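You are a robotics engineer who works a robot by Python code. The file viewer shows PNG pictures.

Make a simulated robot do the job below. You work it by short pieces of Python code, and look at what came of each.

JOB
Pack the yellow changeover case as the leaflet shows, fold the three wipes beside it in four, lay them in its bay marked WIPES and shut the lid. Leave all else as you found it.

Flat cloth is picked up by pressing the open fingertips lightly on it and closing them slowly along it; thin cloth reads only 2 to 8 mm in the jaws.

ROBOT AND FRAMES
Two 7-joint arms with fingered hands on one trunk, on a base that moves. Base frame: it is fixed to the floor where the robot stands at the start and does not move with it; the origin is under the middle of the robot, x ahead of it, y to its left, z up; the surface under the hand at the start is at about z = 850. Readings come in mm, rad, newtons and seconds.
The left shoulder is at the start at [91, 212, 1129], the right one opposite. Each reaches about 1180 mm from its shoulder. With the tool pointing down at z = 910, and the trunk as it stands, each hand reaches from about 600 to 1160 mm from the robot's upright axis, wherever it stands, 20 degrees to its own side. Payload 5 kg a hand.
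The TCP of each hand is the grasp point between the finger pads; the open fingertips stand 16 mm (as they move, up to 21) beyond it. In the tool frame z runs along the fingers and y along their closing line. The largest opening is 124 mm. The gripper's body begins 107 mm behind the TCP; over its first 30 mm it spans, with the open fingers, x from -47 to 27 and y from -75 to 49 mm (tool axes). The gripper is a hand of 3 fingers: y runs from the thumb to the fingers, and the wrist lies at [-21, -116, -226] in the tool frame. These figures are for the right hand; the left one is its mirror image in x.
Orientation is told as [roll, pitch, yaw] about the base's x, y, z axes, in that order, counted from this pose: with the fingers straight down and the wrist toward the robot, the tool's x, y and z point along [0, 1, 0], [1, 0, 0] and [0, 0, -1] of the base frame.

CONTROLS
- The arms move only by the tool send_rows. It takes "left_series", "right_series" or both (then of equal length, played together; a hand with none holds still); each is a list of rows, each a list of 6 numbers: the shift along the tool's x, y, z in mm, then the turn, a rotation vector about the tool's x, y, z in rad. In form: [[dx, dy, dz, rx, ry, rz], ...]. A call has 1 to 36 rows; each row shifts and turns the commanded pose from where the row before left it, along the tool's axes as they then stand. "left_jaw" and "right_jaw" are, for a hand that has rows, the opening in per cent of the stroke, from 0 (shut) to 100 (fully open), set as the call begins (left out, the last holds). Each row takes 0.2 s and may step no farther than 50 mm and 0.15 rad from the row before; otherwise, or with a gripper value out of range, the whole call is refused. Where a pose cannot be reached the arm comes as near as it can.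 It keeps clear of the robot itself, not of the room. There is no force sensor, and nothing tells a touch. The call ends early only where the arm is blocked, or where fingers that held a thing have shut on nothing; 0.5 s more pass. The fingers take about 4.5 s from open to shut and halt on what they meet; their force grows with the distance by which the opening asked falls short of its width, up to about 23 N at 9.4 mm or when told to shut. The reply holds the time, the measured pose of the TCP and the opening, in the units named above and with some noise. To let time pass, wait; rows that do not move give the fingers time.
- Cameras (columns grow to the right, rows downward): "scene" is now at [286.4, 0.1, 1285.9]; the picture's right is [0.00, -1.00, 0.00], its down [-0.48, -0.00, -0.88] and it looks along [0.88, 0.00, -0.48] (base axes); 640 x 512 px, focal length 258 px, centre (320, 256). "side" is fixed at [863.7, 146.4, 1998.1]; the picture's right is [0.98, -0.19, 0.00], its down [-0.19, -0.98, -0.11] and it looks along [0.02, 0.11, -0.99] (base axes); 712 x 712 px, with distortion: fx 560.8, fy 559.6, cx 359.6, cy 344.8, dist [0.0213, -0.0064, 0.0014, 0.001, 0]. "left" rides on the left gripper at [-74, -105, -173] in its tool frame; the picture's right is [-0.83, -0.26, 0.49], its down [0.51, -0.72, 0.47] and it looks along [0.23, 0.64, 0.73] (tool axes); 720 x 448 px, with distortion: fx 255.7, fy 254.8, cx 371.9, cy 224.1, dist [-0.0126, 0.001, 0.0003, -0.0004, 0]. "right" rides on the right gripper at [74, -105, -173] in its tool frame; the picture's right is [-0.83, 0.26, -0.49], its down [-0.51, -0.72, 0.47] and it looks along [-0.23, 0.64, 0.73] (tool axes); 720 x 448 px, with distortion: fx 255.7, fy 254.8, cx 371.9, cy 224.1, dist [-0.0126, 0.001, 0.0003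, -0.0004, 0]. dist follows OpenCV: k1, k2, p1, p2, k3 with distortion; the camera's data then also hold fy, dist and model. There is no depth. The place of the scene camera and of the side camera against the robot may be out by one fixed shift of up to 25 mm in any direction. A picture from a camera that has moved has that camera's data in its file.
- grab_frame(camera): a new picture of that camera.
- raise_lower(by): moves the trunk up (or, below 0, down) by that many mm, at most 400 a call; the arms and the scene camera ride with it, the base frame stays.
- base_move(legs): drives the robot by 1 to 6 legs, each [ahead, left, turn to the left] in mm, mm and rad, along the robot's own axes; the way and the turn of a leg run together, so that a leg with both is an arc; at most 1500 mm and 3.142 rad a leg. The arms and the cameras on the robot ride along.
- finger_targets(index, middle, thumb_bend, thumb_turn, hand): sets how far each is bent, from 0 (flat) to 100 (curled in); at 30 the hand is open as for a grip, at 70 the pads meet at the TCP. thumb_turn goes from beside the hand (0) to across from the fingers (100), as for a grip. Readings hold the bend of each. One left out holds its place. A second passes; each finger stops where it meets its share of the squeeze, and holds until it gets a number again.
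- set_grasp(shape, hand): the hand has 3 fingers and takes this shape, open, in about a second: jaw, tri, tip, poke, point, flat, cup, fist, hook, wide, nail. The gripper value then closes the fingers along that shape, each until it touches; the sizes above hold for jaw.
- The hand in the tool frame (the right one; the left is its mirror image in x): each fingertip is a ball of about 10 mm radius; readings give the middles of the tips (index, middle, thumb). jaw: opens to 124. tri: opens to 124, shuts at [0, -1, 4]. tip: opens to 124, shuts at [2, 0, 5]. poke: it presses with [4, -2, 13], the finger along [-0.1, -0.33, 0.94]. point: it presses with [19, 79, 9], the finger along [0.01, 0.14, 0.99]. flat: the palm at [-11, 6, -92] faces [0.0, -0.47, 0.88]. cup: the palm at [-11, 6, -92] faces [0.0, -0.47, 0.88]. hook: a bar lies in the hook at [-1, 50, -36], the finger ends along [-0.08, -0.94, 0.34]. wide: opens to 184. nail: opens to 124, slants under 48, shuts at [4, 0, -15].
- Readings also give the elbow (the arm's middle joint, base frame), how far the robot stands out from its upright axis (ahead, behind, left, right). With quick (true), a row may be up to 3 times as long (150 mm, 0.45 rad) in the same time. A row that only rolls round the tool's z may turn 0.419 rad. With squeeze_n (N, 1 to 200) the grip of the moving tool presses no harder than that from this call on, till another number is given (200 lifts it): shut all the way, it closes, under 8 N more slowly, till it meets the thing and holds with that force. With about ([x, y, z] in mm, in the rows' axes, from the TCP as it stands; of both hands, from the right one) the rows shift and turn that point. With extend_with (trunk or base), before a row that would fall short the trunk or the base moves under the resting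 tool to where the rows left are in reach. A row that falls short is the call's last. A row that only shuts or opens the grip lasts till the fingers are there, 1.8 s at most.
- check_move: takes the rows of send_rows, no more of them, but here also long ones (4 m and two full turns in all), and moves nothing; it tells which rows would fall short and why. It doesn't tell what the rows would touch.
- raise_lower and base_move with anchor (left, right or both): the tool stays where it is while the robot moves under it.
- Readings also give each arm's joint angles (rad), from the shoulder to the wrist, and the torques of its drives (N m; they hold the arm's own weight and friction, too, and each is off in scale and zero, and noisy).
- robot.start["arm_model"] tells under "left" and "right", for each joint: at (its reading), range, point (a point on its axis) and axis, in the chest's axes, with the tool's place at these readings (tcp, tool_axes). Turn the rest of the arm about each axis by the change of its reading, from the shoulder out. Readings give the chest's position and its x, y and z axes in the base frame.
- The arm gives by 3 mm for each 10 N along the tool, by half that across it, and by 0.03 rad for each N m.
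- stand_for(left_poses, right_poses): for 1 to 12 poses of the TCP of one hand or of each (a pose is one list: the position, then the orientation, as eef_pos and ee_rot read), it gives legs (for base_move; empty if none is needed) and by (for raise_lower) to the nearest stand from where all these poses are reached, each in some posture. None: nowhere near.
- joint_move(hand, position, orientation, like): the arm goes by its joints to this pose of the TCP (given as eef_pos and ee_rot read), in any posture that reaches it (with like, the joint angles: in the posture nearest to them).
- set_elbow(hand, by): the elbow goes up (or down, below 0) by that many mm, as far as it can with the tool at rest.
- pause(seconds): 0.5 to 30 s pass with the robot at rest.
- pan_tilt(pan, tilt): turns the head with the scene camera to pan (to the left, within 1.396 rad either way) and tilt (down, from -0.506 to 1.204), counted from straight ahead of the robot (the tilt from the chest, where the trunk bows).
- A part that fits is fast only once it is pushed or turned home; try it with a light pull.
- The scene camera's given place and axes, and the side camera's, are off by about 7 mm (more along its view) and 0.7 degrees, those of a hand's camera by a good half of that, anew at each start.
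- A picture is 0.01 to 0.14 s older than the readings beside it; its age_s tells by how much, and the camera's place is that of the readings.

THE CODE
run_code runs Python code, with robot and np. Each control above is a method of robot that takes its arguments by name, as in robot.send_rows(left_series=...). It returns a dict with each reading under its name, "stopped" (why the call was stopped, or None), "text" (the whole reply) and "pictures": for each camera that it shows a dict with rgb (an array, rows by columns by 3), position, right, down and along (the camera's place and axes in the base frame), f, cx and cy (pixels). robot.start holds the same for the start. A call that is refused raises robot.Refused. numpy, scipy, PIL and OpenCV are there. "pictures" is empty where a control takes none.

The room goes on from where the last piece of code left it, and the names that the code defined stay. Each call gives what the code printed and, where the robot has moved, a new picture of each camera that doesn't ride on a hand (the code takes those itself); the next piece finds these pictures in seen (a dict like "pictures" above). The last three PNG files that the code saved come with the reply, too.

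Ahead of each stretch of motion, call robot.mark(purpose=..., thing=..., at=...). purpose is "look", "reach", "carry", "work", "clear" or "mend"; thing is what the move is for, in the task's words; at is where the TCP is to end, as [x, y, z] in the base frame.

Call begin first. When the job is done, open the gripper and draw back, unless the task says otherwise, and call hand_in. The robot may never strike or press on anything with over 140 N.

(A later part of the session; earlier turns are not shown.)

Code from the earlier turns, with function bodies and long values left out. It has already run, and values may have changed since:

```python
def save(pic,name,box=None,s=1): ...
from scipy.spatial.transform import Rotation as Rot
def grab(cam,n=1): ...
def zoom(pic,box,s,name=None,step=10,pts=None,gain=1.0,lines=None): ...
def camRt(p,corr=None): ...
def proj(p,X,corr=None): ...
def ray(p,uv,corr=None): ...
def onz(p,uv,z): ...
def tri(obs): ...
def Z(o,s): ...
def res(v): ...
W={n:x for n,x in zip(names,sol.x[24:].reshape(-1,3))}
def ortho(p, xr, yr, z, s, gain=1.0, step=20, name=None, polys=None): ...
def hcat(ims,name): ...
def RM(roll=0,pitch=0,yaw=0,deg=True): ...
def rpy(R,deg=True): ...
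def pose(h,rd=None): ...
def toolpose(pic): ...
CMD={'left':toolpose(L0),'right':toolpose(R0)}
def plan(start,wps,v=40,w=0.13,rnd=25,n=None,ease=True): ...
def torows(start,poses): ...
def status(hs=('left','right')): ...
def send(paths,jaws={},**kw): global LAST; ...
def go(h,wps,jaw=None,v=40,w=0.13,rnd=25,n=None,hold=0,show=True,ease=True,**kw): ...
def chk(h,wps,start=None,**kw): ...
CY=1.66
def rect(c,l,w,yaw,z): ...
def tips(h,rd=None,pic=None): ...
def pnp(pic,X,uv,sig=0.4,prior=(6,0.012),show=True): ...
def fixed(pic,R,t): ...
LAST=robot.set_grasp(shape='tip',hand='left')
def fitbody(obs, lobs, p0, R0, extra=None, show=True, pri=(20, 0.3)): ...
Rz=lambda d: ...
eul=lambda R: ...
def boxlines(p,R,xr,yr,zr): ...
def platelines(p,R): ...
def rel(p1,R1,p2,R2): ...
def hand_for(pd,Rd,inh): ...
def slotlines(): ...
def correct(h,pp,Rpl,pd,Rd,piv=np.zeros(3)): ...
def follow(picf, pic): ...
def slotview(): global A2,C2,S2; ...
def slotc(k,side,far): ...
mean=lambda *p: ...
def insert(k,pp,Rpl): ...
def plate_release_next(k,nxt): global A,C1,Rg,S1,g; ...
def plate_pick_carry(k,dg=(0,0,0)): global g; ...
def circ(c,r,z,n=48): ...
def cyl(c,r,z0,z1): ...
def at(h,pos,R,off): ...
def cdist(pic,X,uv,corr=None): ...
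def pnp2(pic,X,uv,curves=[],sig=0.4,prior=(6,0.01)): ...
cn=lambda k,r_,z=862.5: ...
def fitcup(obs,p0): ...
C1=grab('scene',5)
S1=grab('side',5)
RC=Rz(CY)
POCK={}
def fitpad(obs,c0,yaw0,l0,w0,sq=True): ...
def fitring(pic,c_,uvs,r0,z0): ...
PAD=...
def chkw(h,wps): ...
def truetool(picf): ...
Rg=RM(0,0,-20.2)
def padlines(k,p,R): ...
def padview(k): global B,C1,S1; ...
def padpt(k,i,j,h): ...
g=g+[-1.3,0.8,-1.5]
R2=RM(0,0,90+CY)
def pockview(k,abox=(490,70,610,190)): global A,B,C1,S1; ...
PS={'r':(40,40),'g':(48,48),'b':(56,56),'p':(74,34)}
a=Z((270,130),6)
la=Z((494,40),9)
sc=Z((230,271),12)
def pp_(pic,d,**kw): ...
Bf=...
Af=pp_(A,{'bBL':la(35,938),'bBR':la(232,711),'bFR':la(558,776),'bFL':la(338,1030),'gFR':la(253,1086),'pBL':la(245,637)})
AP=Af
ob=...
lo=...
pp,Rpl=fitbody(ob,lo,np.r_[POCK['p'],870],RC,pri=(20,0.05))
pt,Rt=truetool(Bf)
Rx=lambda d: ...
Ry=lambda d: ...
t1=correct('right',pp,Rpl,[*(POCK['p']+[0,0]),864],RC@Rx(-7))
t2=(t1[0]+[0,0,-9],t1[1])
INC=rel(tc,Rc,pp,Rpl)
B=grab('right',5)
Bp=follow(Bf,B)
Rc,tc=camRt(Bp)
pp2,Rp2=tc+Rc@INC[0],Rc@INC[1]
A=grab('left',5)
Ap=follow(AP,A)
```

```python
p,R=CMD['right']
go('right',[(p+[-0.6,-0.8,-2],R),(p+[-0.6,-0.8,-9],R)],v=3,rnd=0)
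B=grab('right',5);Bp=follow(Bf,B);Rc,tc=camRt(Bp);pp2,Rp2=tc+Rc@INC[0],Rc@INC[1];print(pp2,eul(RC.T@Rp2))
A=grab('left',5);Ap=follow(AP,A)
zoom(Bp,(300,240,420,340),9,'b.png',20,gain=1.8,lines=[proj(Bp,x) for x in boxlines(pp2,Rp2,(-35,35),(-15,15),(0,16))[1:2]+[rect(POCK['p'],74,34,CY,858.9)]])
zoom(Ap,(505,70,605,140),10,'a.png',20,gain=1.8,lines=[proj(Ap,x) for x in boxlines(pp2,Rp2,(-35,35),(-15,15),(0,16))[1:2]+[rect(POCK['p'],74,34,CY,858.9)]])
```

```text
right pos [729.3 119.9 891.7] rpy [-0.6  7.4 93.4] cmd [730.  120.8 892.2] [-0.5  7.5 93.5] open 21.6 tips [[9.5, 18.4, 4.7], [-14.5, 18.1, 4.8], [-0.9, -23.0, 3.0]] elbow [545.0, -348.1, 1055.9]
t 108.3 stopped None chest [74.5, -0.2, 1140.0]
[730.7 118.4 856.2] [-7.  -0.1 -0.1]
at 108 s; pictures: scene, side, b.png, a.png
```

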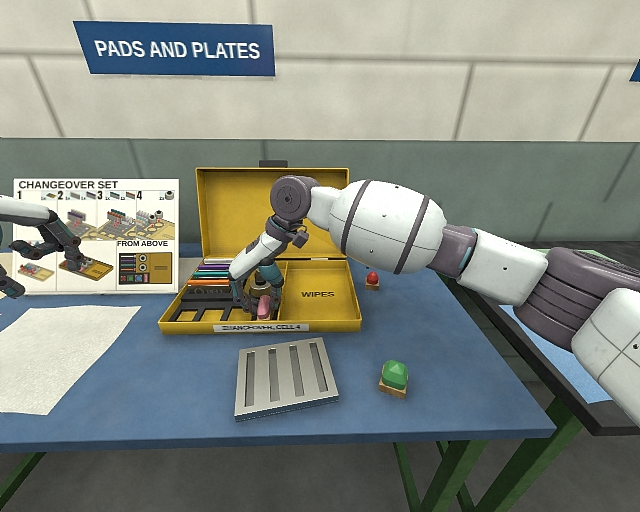

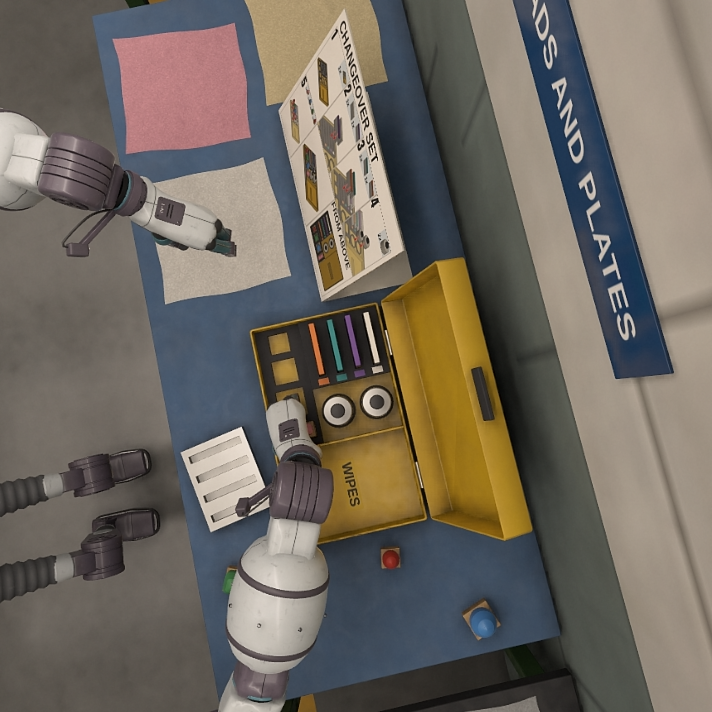

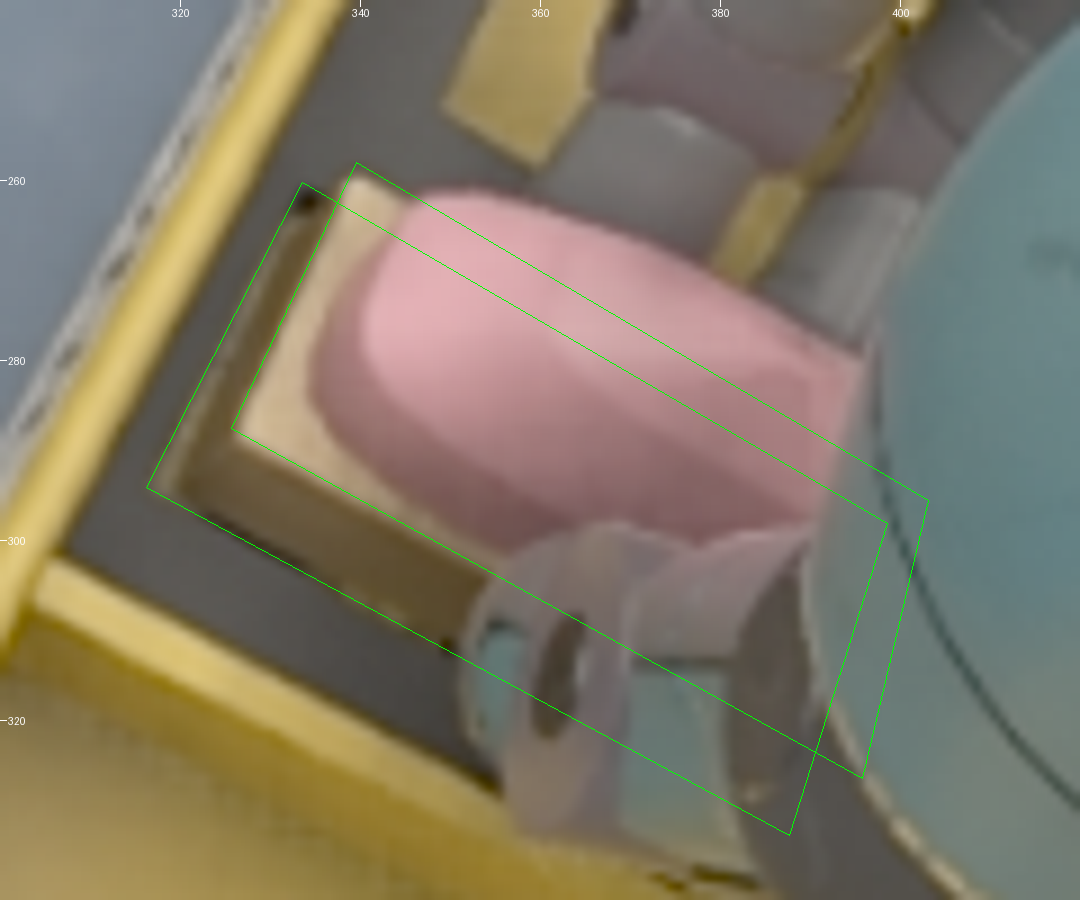

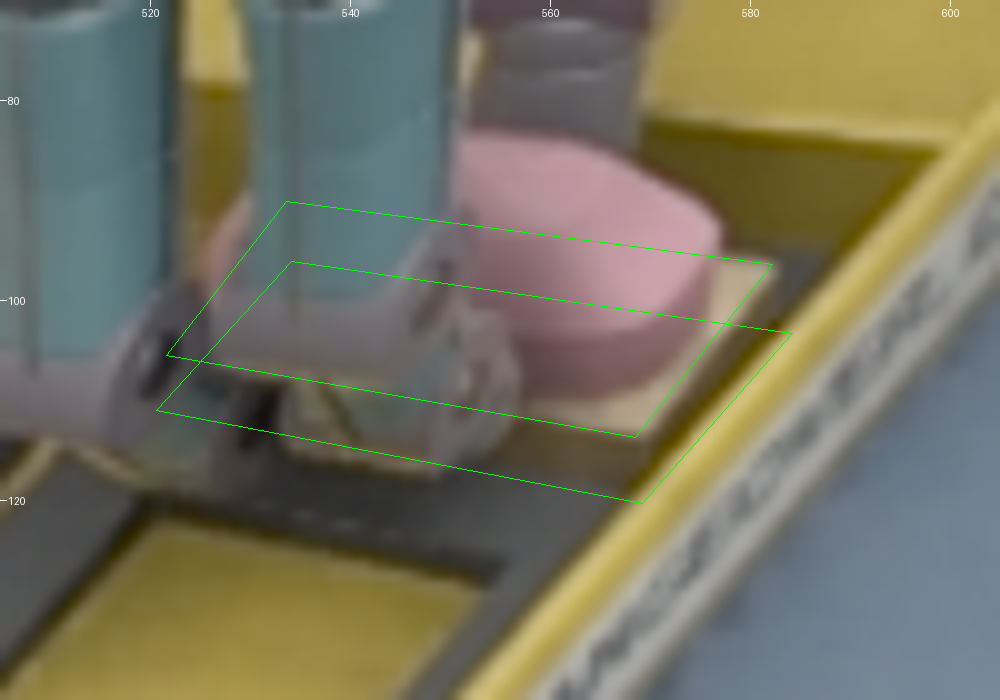

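```python
p,R=CMD['right']
robot.mark(purpose='clear',thing='pink pad',at=(p+[0,0,50]).tolist())
send({'right':[(p+[0,0,-1],R),(p+[0,0.5,-1],R),(p+[0,1,0],R),(p+[0,1,3],R),(p+[0,0.5,10],R)]},{'right':25}); status(['right'])
Rg=RM(0,0,57); g=at('right',[*PAD['b'][0],877.5],Rg,[-3,-1,0])+[-2,1.5,6]
robot.mark(purpose='reach',thing='blue pad',at=g.tolist())
go('right',[(p+[0,0,65],R),([860,-170,975],RM(0,0,68)),(g+[0,0,85],Rg),(g+[0,0,46],Rg)],v=36,w=0.135,rnd=50,jaw=54)
padview('b')
zoom(S1,(255,320,335,460),7,'c.png',10,gain=1.5,lines=[proj(S1,rect(POCK['p'],70,30,CY,869))])
```

```text
right pos [729.4 120.5 901.1] rpy [-0.6  7.5 93.4] cmd [730.  121.3 902.2] [-0.5  7.5 93.5] open 31.7 tips [[9.8, 23.7, 4.9], [-15.3, 24.6, 5.0], [-0.2, -27.9, 2.9]] elbow [546.0, -346.9, 1059.9]
t 109.8 stopped None chest [74.4, -0.2, 1140.0]
right pos [1008.6 -291.9  928.7] rpy [ 0.2  0.1 57. ] cmd [1009.  -291.   929.5] [ 0.  0. 57.] open 64.5 tips [[8.8, 42.6, 5.3], [-14.8, 43.5, 4.4], [-0.5, -43.3, 3.2]] elbow [525.0, -414.0, 1097.8]
t 114.1 stopped None chest [74.4, -0.2, 1140.1]
at 114 s; pictures: scene, side, b.png, a.png, c.png
```

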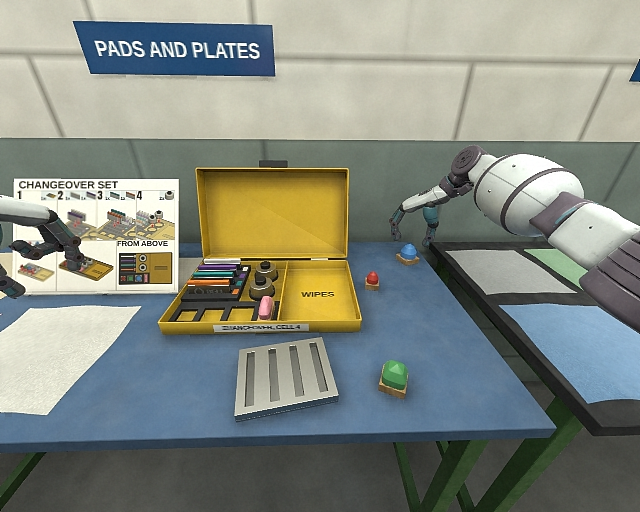

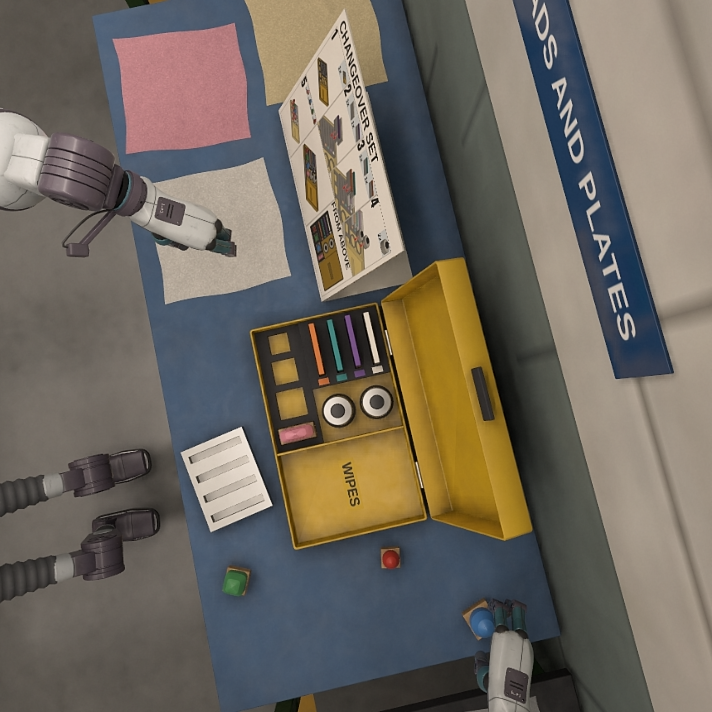

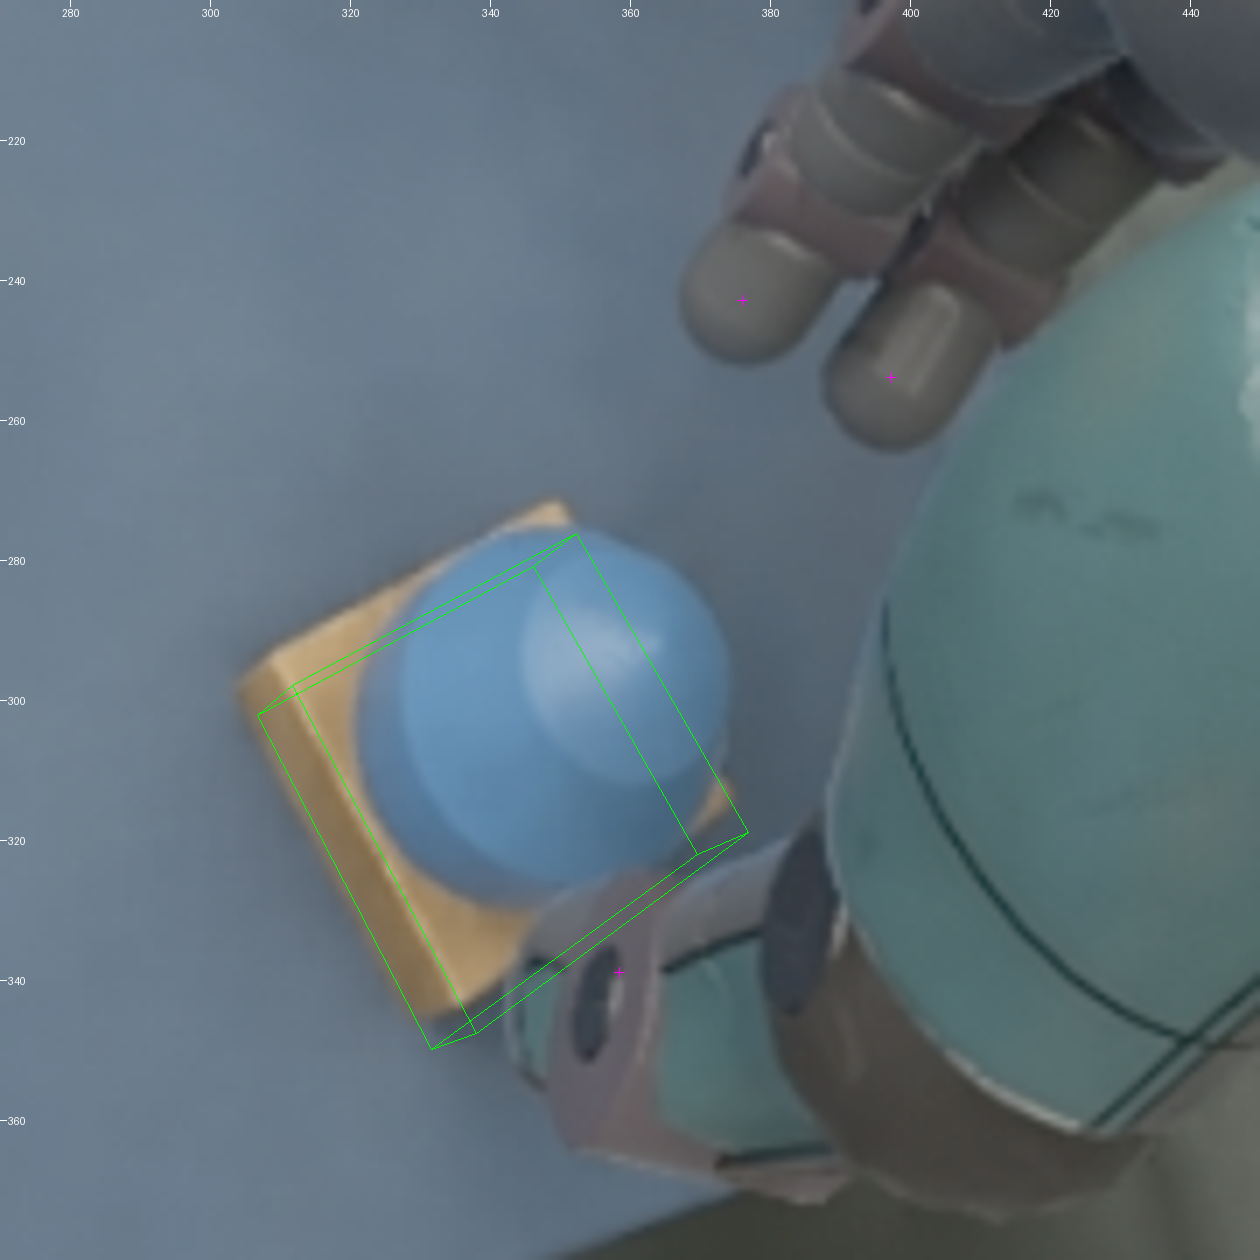

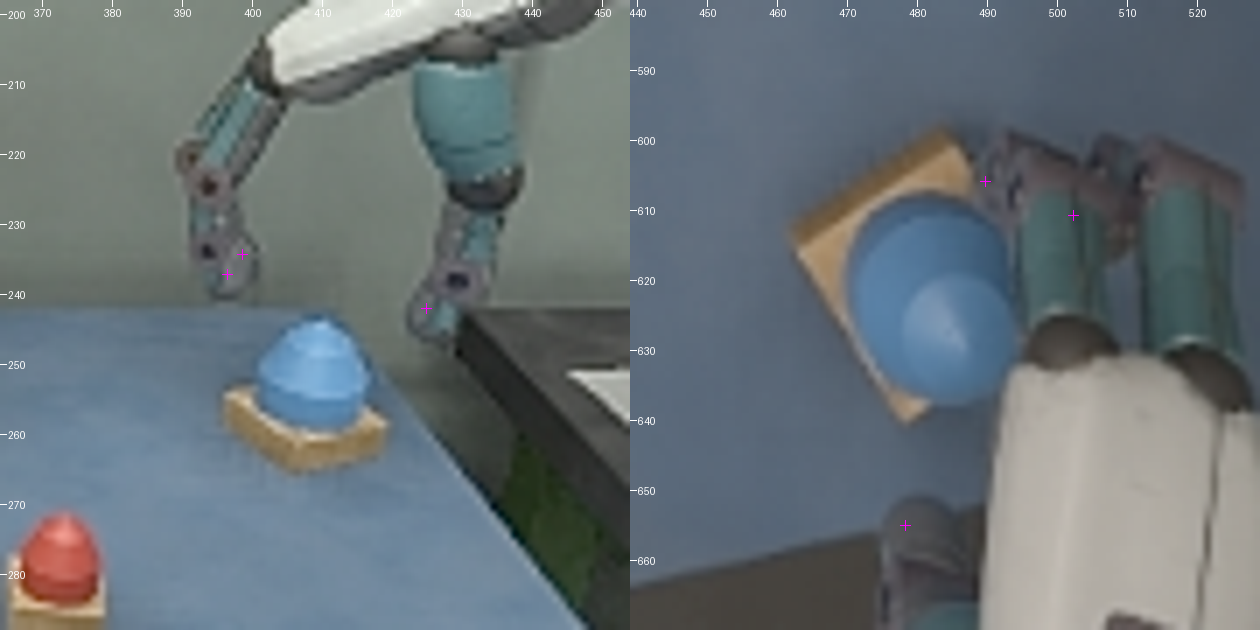

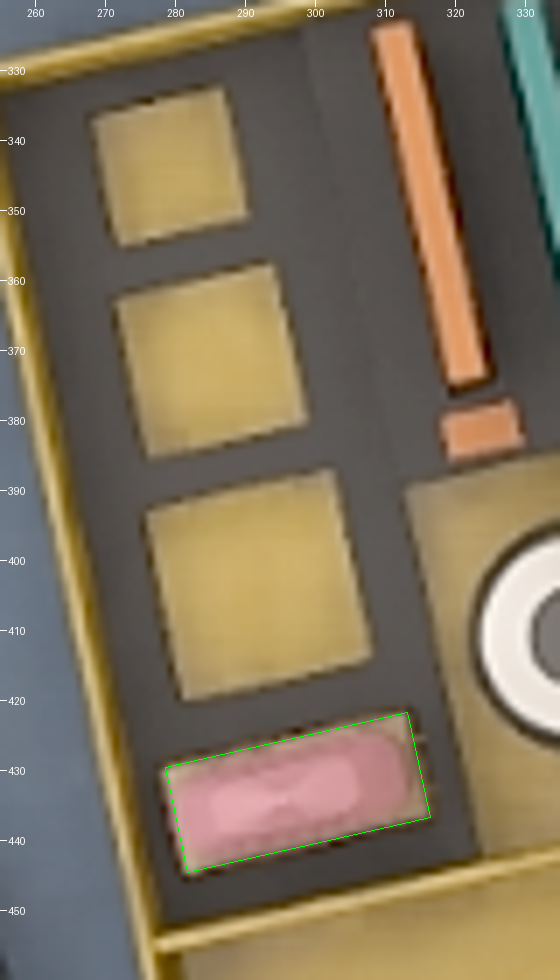

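```python
a=Z((270,200),7)
print(proj(C1,np.r_[PAD['b'][0],890]).astype(int)-[45,50],proj(S1,np.r_[PAD['b'][0],890]).astype(int)-45)
sd=Z(proj(S1,np.r_[PAD['b'][0],890]).astype(int)-45,7);sc=Z(proj(C1,np.r_[PAD['b'][0],890]).astype(int)-[45,50],7)
X=onz(S1,np.array([sd(797-630,250),sd(952-630,143),sd(908-630,424)]),861);print(X,(X[1]+X[2])/2)
PAD['b']=(((X[1]+X[2])/2)[:2],20.6)
Bf=pnp2(B,[padpt('b',1,1,1),padpt('b',-1,1,1),padpt('b',-1,1,0),padpt('b',-1,-1,1),padpt('b',-1,-1,0),padpt('b',1,-1,1)],[a(559,497),a(274,657),a(235,688),a(457,1005),a(418,1018),a(736,797)],prior=(5,0.01))
pt,Rt=truetool(Bf); print(pt-toolpose(B)[0],rpy(Rt),pt)
print('thumb',tri([(C1,sc(431,316)),(S1,sd(918-630,530))]),(np.array(LAST['right_fingertips'])@Rt.T+pt)[2])
```

```text
[364 198] [439 580]
[[ 980.  -282.4  861. ]
 [1027.8 -263.1  861. ]
 [1000.1 -332.1  861. ]] [1014.  -297.6  861. ]
pnp err [0.3 0.4 0.4 0.6 0.3 0.2] [] cam shift [ 4.7 -2.1 -2.4] rot [-0.6  0.3 -1. ]
[ 4.6 -6.1 -3.3] [-0.   0.5 56.2] [1013.8 -297.7  925.7]
thumb [ 989.5 -332.3  920.5] [ 990.1 -334.   922.9]
at 114 s; pictures: none, as the robot has not moved
```

```python
p,R=CMD['right']; g=p+[-1.8,2.5,-47]
go('right',[(g+[0,0,25],Rg),(g,Rg)],v=14,rnd=10)
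go('right',[(g,Rg)],jaw=0,n=1,squeeze_n=10)
Bg=grab('right',4)
robot.mark(purpose='carry',thing='blue pad',at=[*POCK['b'],890])
R2=RM(0,0,57-0.8-20.6+CY)
t2=at('right',[*POCK['b'],877.5+8+15],R2,[-3,-1,0])+[0.5,-2.5,4]
ps=plan(CMD['right'],[(g+[0,0,75],Rg),([850,-150,965],RM(0,0,48)),(t2+[0,0,52],R2),(t2,R2)],v=34,rnd=40)
send({'right':[(g+[0,0,4],Rg)]+ps}); status(['right'])
pockview('b')
zoom(B,(230,150,450,380),6,'b.png',20,gain=1.6)
```

```text
right pos [1006.5 -289.6  881.3] rpy [ 0.2  0.1 57. ] cmd [1007.2 -288.5  882.5] [ 0.  0. 57.] open 64.5 tips [[8.8, 42.6, 5.3], [-14.8, 43.5, 4.4], [-0.5, -43.3, 3.2]] elbow [520.9, -418.2, 1075.0]
t 115.5 stopped None chest [74.4, -0.2, 1140.4]
right pos [1006.5 -289.8  882.2] rpy [ 0.2  0.1 57. ] cmd [1007.2 -288.5  882.5] [ 0.  0. 57.] open 42.9 tips [[9.1, 31.6, 5.5], [-16.0, 27.1, 4.7], [0.3, -34.6, 3.8]] elbow [520.9, -417.9, 1076.0]
t 117.3 stopped None chest [74.2, -0.3, 1140.5]
right pos [727.6 178.  903.6] rpy [ 0.   0.1 37.2] cmd [728.6 178.9 904.5] [ 0.   0.  37.3] open 42.7 tips [[9.1, 31.6, 5.5], [-16.0, 27.1, 4.7], [-0.3, -33.6, 3.0]] elbow [550.1, -337.0, 1071.2]
t 122.3 stopped None chest [74.4, -0.1, 1140.2]
scene origin 204 272 left origin 467 69
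at 122 s; pictures: scene, side, a.png, c.png, b.png
```

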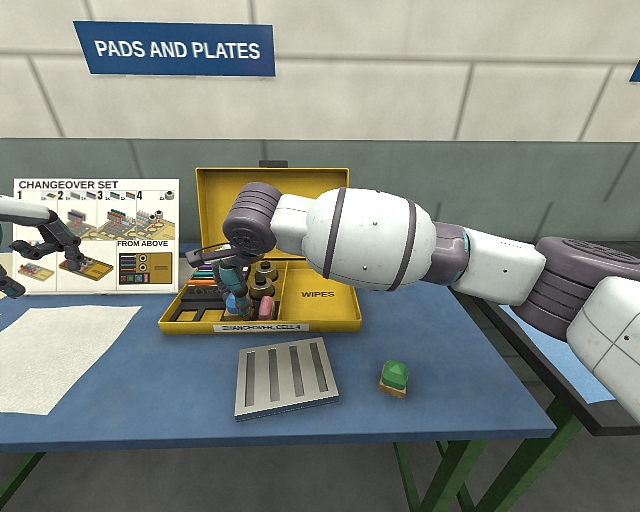

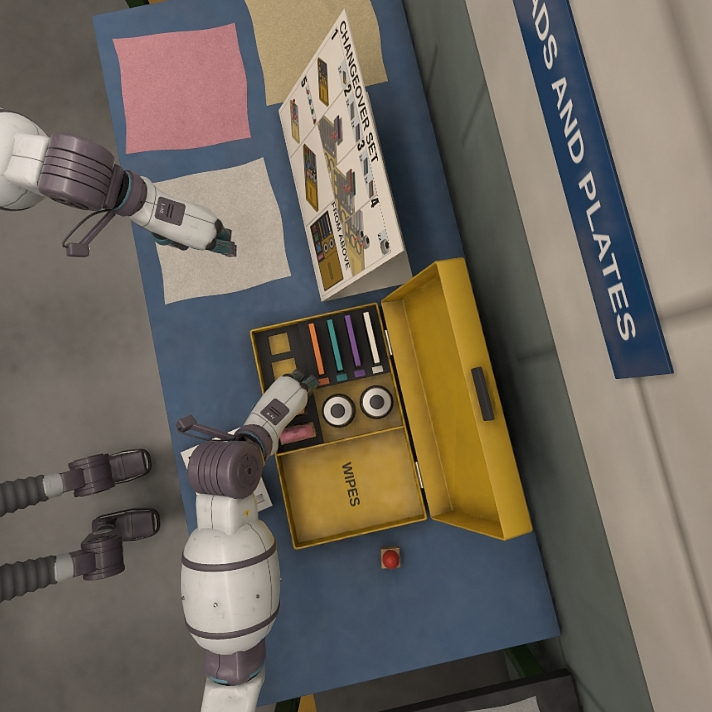

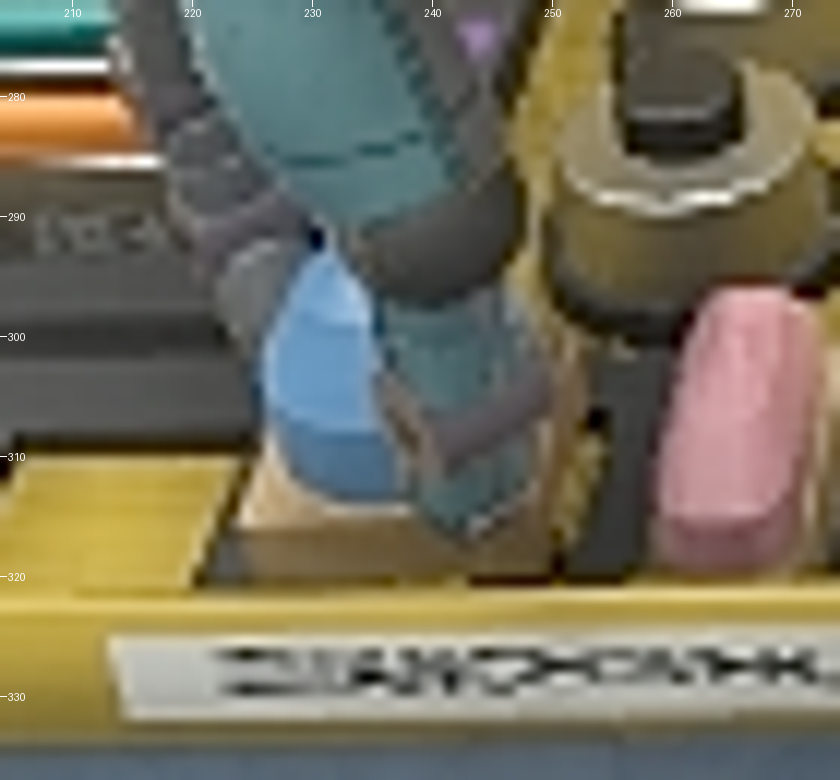

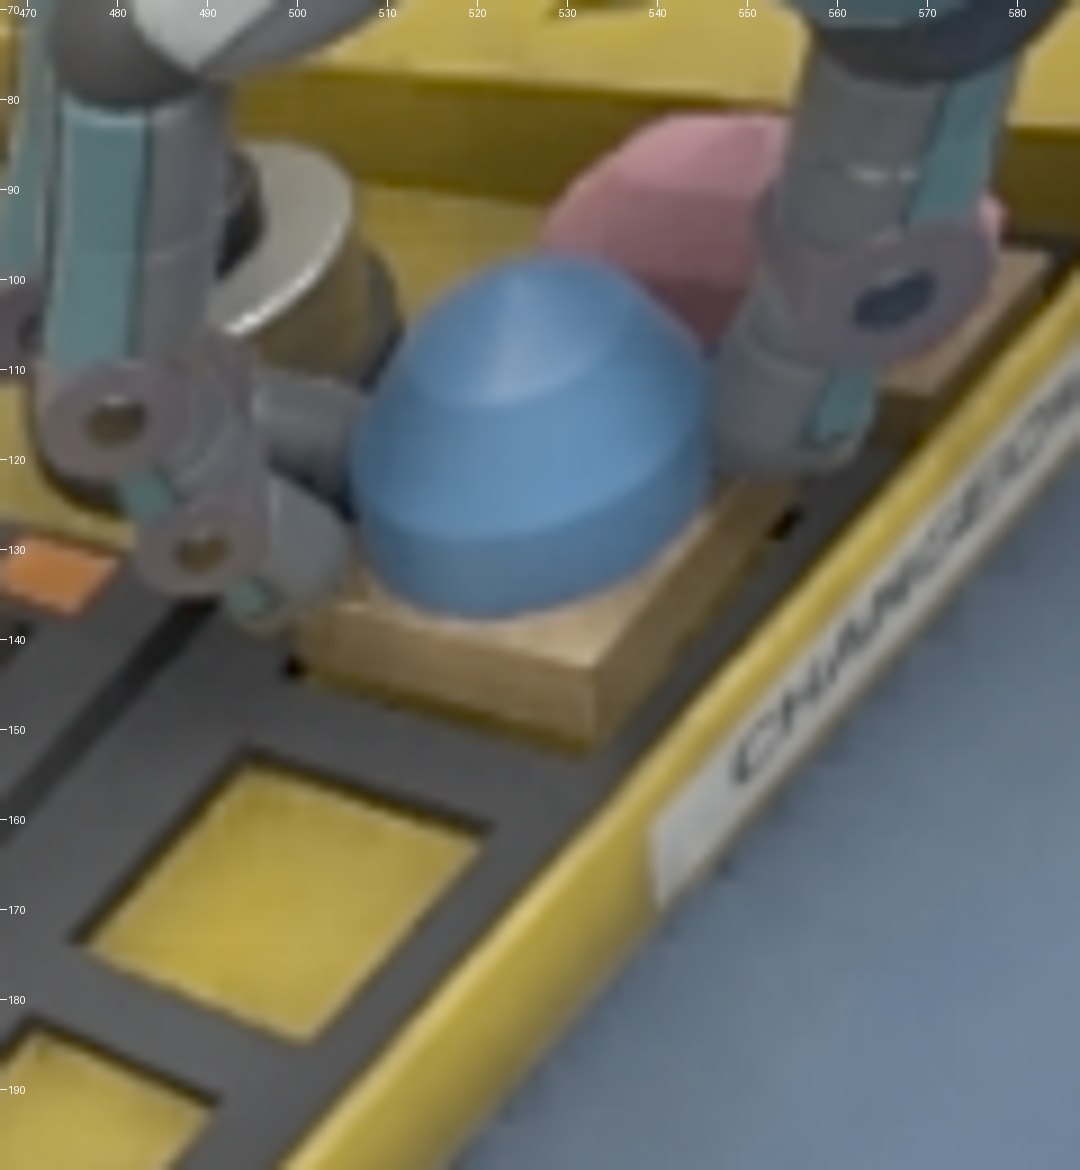

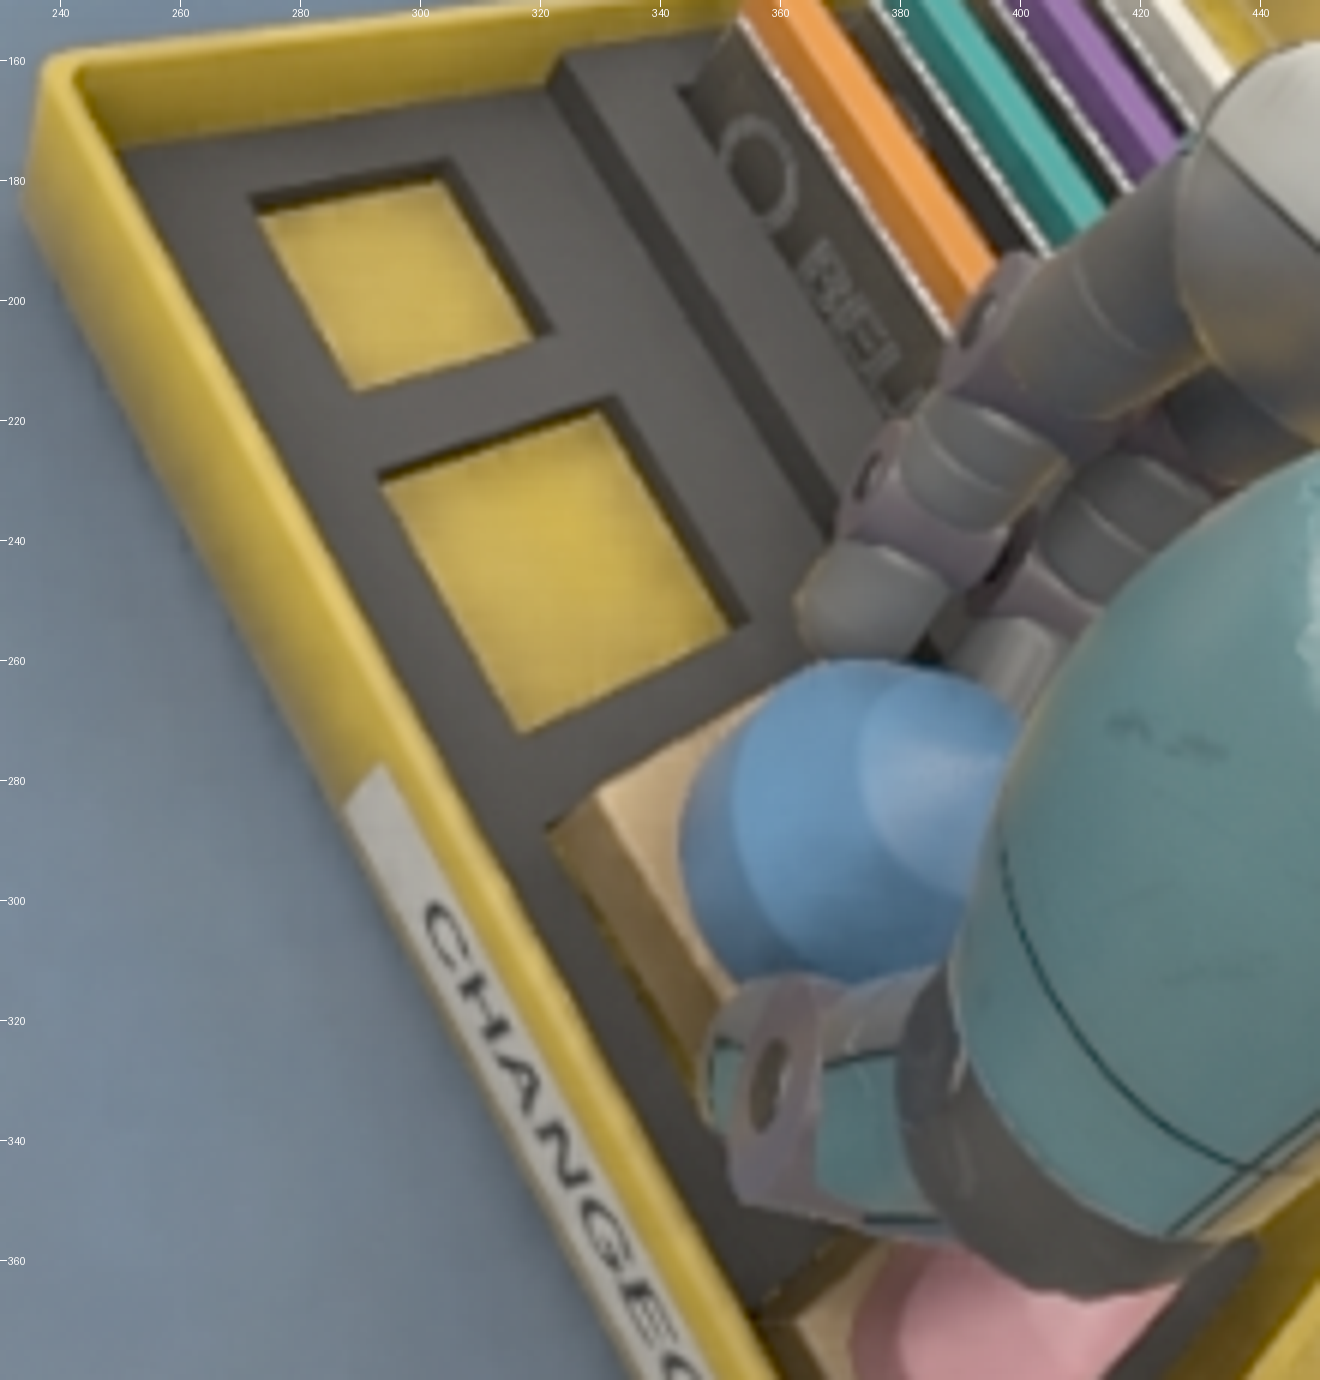

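```python
a=Z((230,150),6);la=Z((467,69),9);sc=Z((204,272),12)
Bf=pp_(B,{'rFL':a(246,195),'rBL':a(449,155),'rBR':a(554,333),'rFR':a(356,393),'gFL':a(374,473),'gBL':a(612,393),'gBR':a(752,622),'gFR':a(521,737),'bFL':a(541,828),'FL':a(62,66)})
Af=pp_(A,{'gBL':la(64,941),'gBR':la(245,745),'gFR':la(495,826),'gFL':la(305,1045),'rBR':la(30,1012),'rFR':la(222,1102),'bBL':la(280,671),'bFR':la(806,511),'bFL':la(583,764)})
ob=[(Bf,(-26,26,16),a(594,793)),(Bf,(-26,26,0),a(558,836)),(Af,(-26,26,16),la(593,667)),(Af,(-26,26,0),la(590,738)),(Af,(26,26,0),la(305,662)),(C1,(-26,26,16),sc(238,528))]
lo=[(Bf,(-26,26,16),(26,26,16),a(765,690)),(Bf,(-26,26,16),(-26,-26,16),a(726,998)),(Bf,(-26,26,0),(-26,-26,0),a(697,1062)),(Af,(-26,26,16),(26,26,16),la(345,607)),(Af,(-26,26,16),(-26,-26,16),la(755,490)),(Af,(-26,26,0),(-26,-26,0),la(765,535))]
pp,Rpl=fitbody(ob,lo,np.r_[POCK['b'],868],RC,pri=(20,0.05))
print(pp,eul(RC.T@Rpl),POCK['b'])
zoom(Bf,(300,240,420,340),9,'b.png',20,gain=1.6,lines=[proj(Bf,x) for x in boxlines(pp,Rpl,(-26,26),(-26,26),(0,16))+[rect(POCK['b'],56,56,CY,858.9)]])
zoom(Af,(485,100,575,165),12,'a.png',20,gain=1.8,lines=[proj(Af,x) for x in boxlines(pp,Rpl,(-26,26),(-26,26),(0,16))+[rect(POCK['b'],56,56,CY,858.9)]])
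```

```text
pnp err [0.2 0.7 0.8 0.2 0.4 0.4 0.2 0.5 0.2 0.3] [] cam shift [-5.2  7.8 -4.2] rot [-0.7 -0.4 -0.2]
pnp err [0.4 0.7 0.6 0.1 0.4 1.  0.8 0.3 0.4] [] cam shift [-5.4 -3.2  0.7] rot [ 0.7 -0.1  0. ]
res [ 0.1  0.2 -0.6 -0.5 -0.2  0.2  1.1 -0.2 -0.5 -0.3 -0.1 -0.1 -0.7 -0.4 -0.1  0.4  1.8  0.4 -0.1  0.  -0.  -0.4  0.1  0.2]
[726.1 179.2 866.1] [-2.6  0.5  1.7] [729.1 178.4]
at 122 s; pictures: b.png, a.png
```

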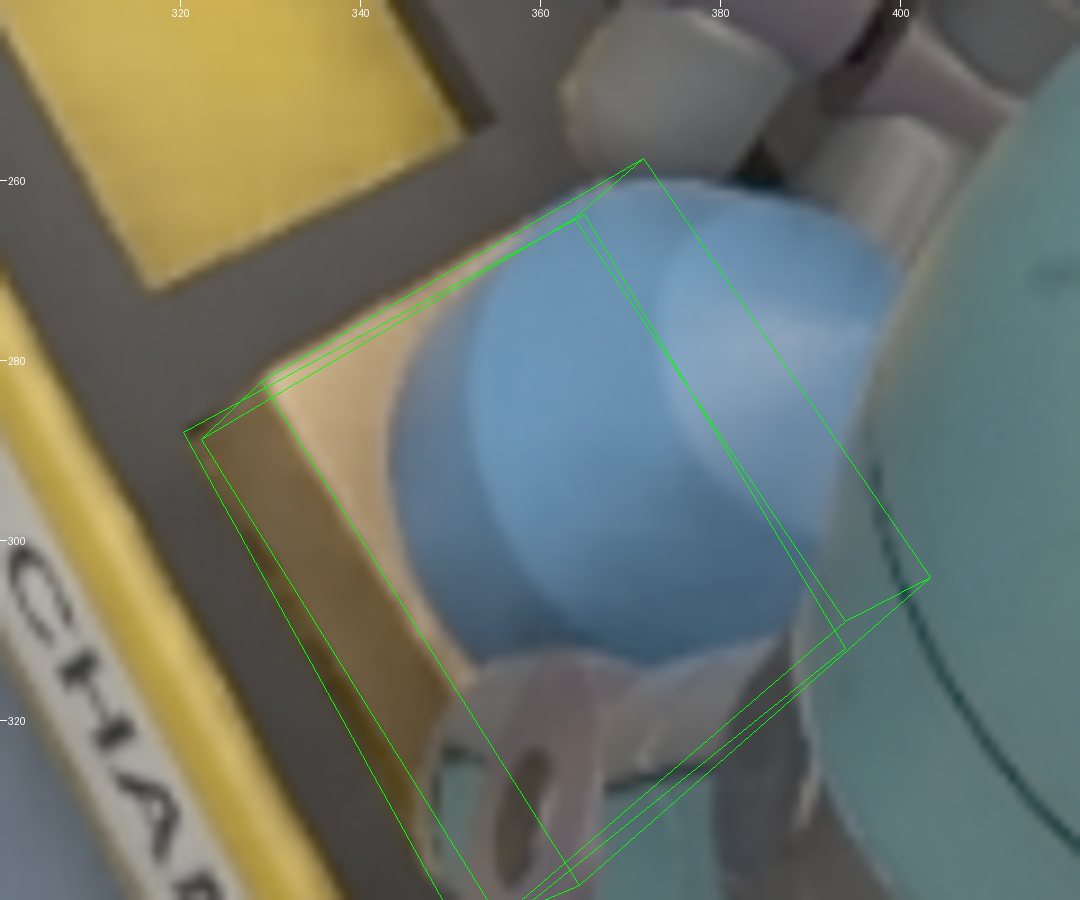

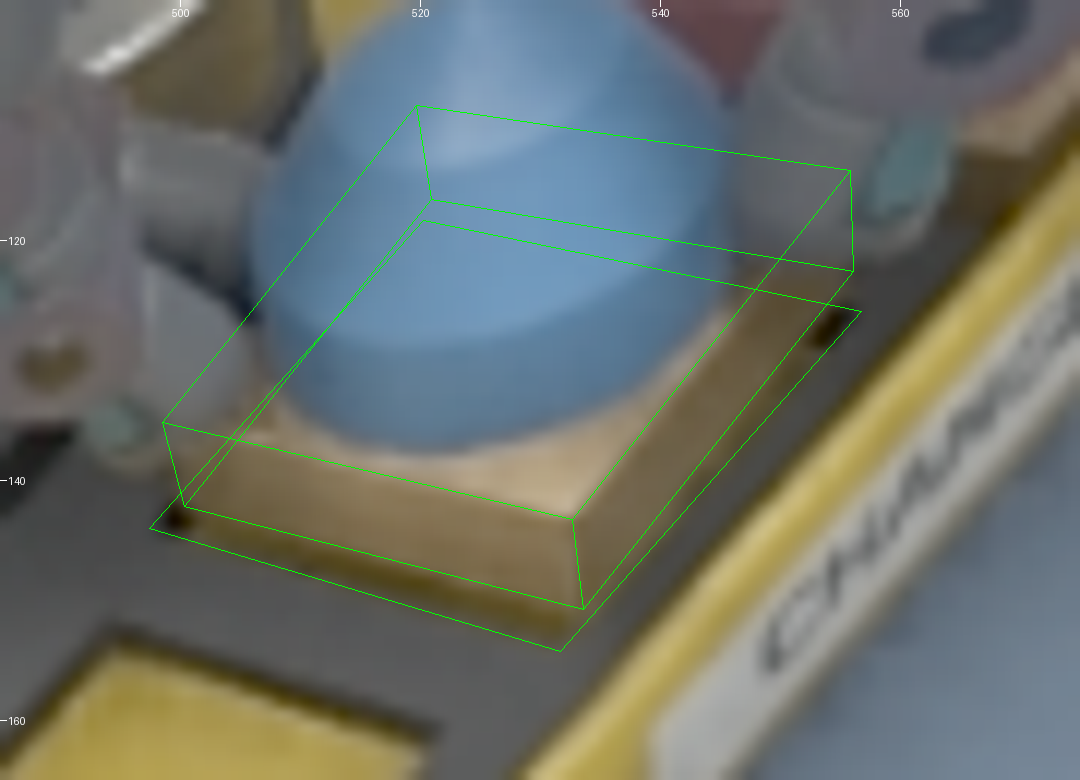

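```python
def setpad(k,pp,Rpl,keep=(0,0,0),zf=852.8):
    global B,A
    t1=correct('right',pp,Rpl,[*POCK[k],862.5],RC@Rot.from_euler('xyz',keep,degrees=True).as_matrix())
    t2=(t1[0]+[0,0,zf-862.5],t1[1])
    ps=plan(CMD['right'],[t1],v=3,w=0.03)+[t1]+plan(t1,[t2],v=3.5)
    send({'right':ps});status(['right'])
    Rc,tc=camRt(Bf); inc=rel(tc,Rc,pp,Rpl)
    B=grab('right',5);Bp=follow(Bf,B);Rc,tc=camRt(Bp);pp2,Rp2=tc+Rc@inc[0],Rc@inc[1];print(pp2,eul(RC.T@Rp2))
    A=grab('left',5);Ap=follow(Af,A);s_=PS[k][0]/2-2;v=proj(Ap,np.r_[POCK[k],870]).astype(int)
    ln=boxlines(pp2,Rp2,(-s_,s_),(-s_,s_),(0,16))[1:2]+[rect(POCK[k],*PS[k],CY,858.9)]
    hcat([zoom(Bp,(310,240,410,340),7,None,20,gain=1.8,lines=[proj(Bp,x) for x in ln]),zoom(Ap,(v[0]-45,v[1]-45,v[0]+45,v[1]+35),8,None,20,gain=1.8,lines=[proj(Ap,x) for x in ln])],'b.png')
setpad('b',pp,Rpl,keep=(-1,0,0))
```

```text
right pos [730.7 176.5 891.3] rpy [ 1.  -1.1 35.7] cmd [731.4 177.  891.2] [ 1.  -1.3 35.6] open 42.7 tips [[9.1, 31.6, 5.5], [-16.0, 27.1, 4.7], [-0.3, -33.6, 3.0]] elbow [547.8, -342.1, 1063.9]
t 124.5 stopped None chest [74.3, -0.1, 1139.9]
[729.5 178.7 853.9] [-1.1 -0.   0.2]
at 125 s; pictures: scene, side, b.png
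```

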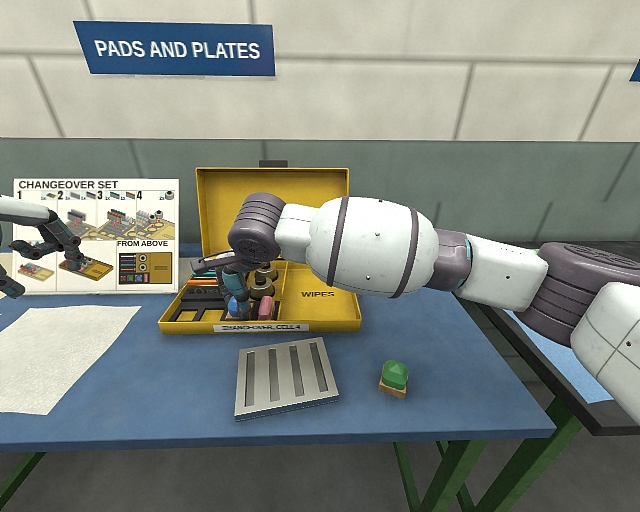

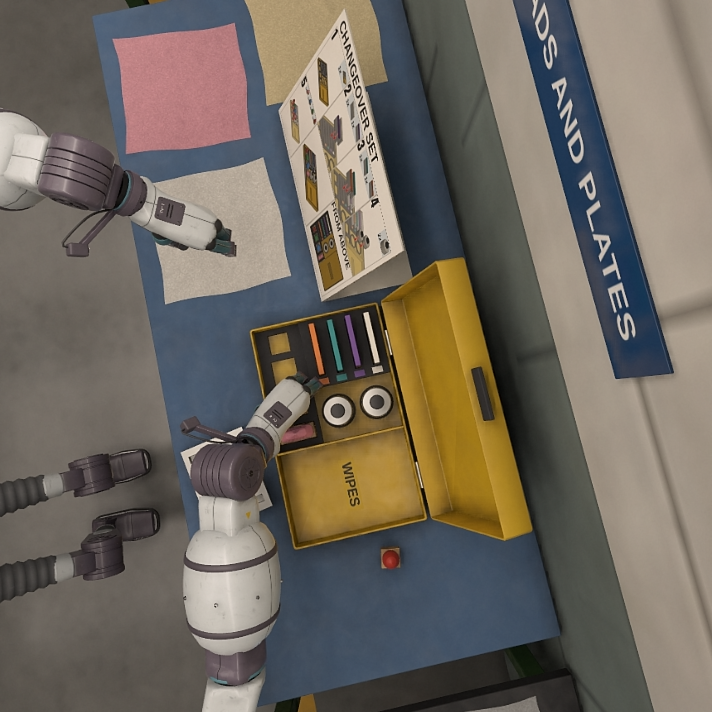

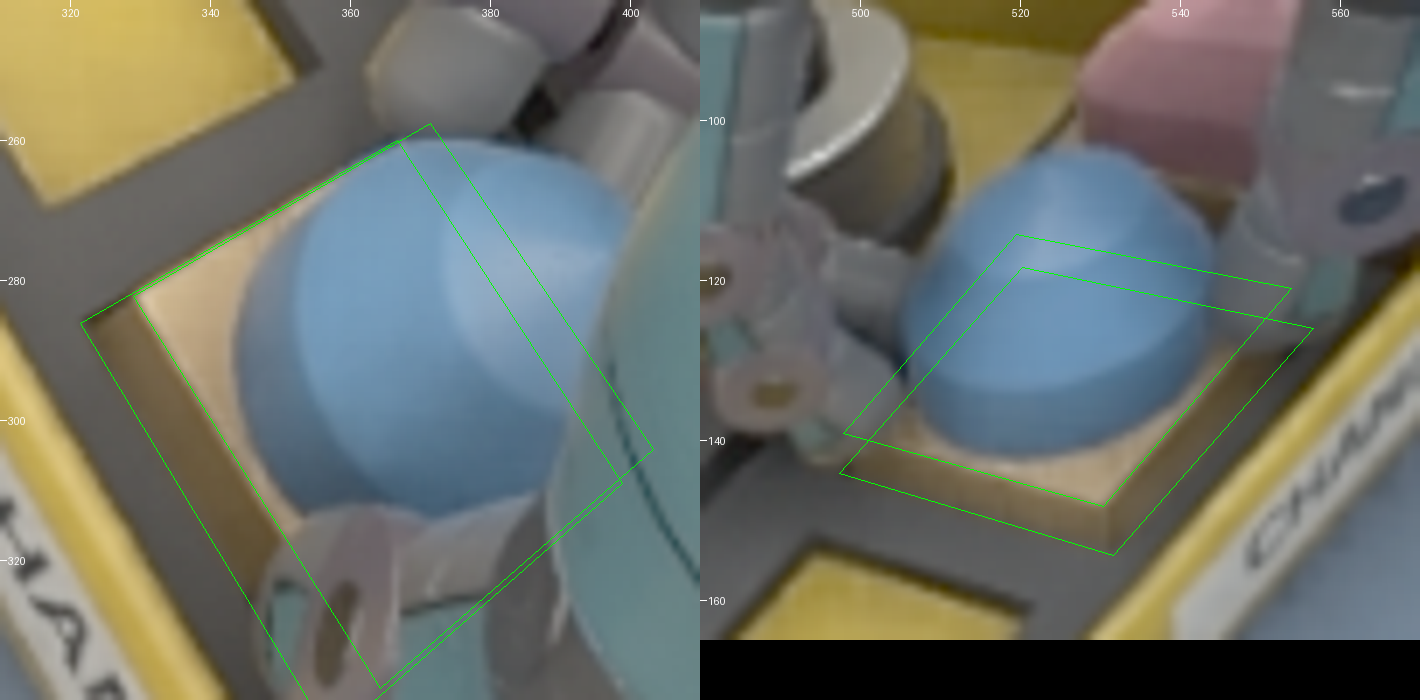

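```python
p,R=CMD['right']
robot.mark(purpose='clear',thing='blue pad',at=(p+[0,0,50]).tolist())
send({'right':[(p,R),(p+[0.5,0.5,0],R),(p+[1,1,0.5],R),(p+[1,1,8],R)]},{'right':44}); status(['right'])
Rg=RM(0,0,-22.1); g=at('right',[*PAD['g'][0],875.5],Rg,[-2.5,-1,0])+[-1,1,5]
robot.mark(purpose='reach',thing='green pad',at=g.tolist())
go('right',[(p+[0,0,62],R),(g+[0,0,75],Rg),(g+[0,0,38],Rg)],v=36,w=0.135,rnd=40,jaw=46)
padview('g')
```

```text
right pos [731.8 177.1 898.2] rpy [ 0.9 -1.1 35.7] cmd [732.4 178.  899.2] [ 1.  -1.3 35.6] open 54.8 tips [[9.4, 37.4, 4.8], [-16.1, 36.8, 5.1], [0.6, -37.5, 2.6]] elbow [549.0, -342.2, 1067.1]
t 126.3 stopped None chest [74.2, 0.0, 1139.9]
right pos [ 564.6 -135.1  917.4] rpy [  0.2  -0.2 -22.1] cmd [ 566.  -134.6  918.5] [  0.    0.  -22.1] open 56.3 tips [[8.9, 36.6, 5.3], [-15.8, 37.8, 5.1], [-0.7, -38.9, 3.7]] elbow [427.1, -554.1, 1139.9]
t 129.6 stopped None chest [73.9, -0.1, 1141.0]
at 130 s; pictures: scene, side, b.png, c.png, a.png
```

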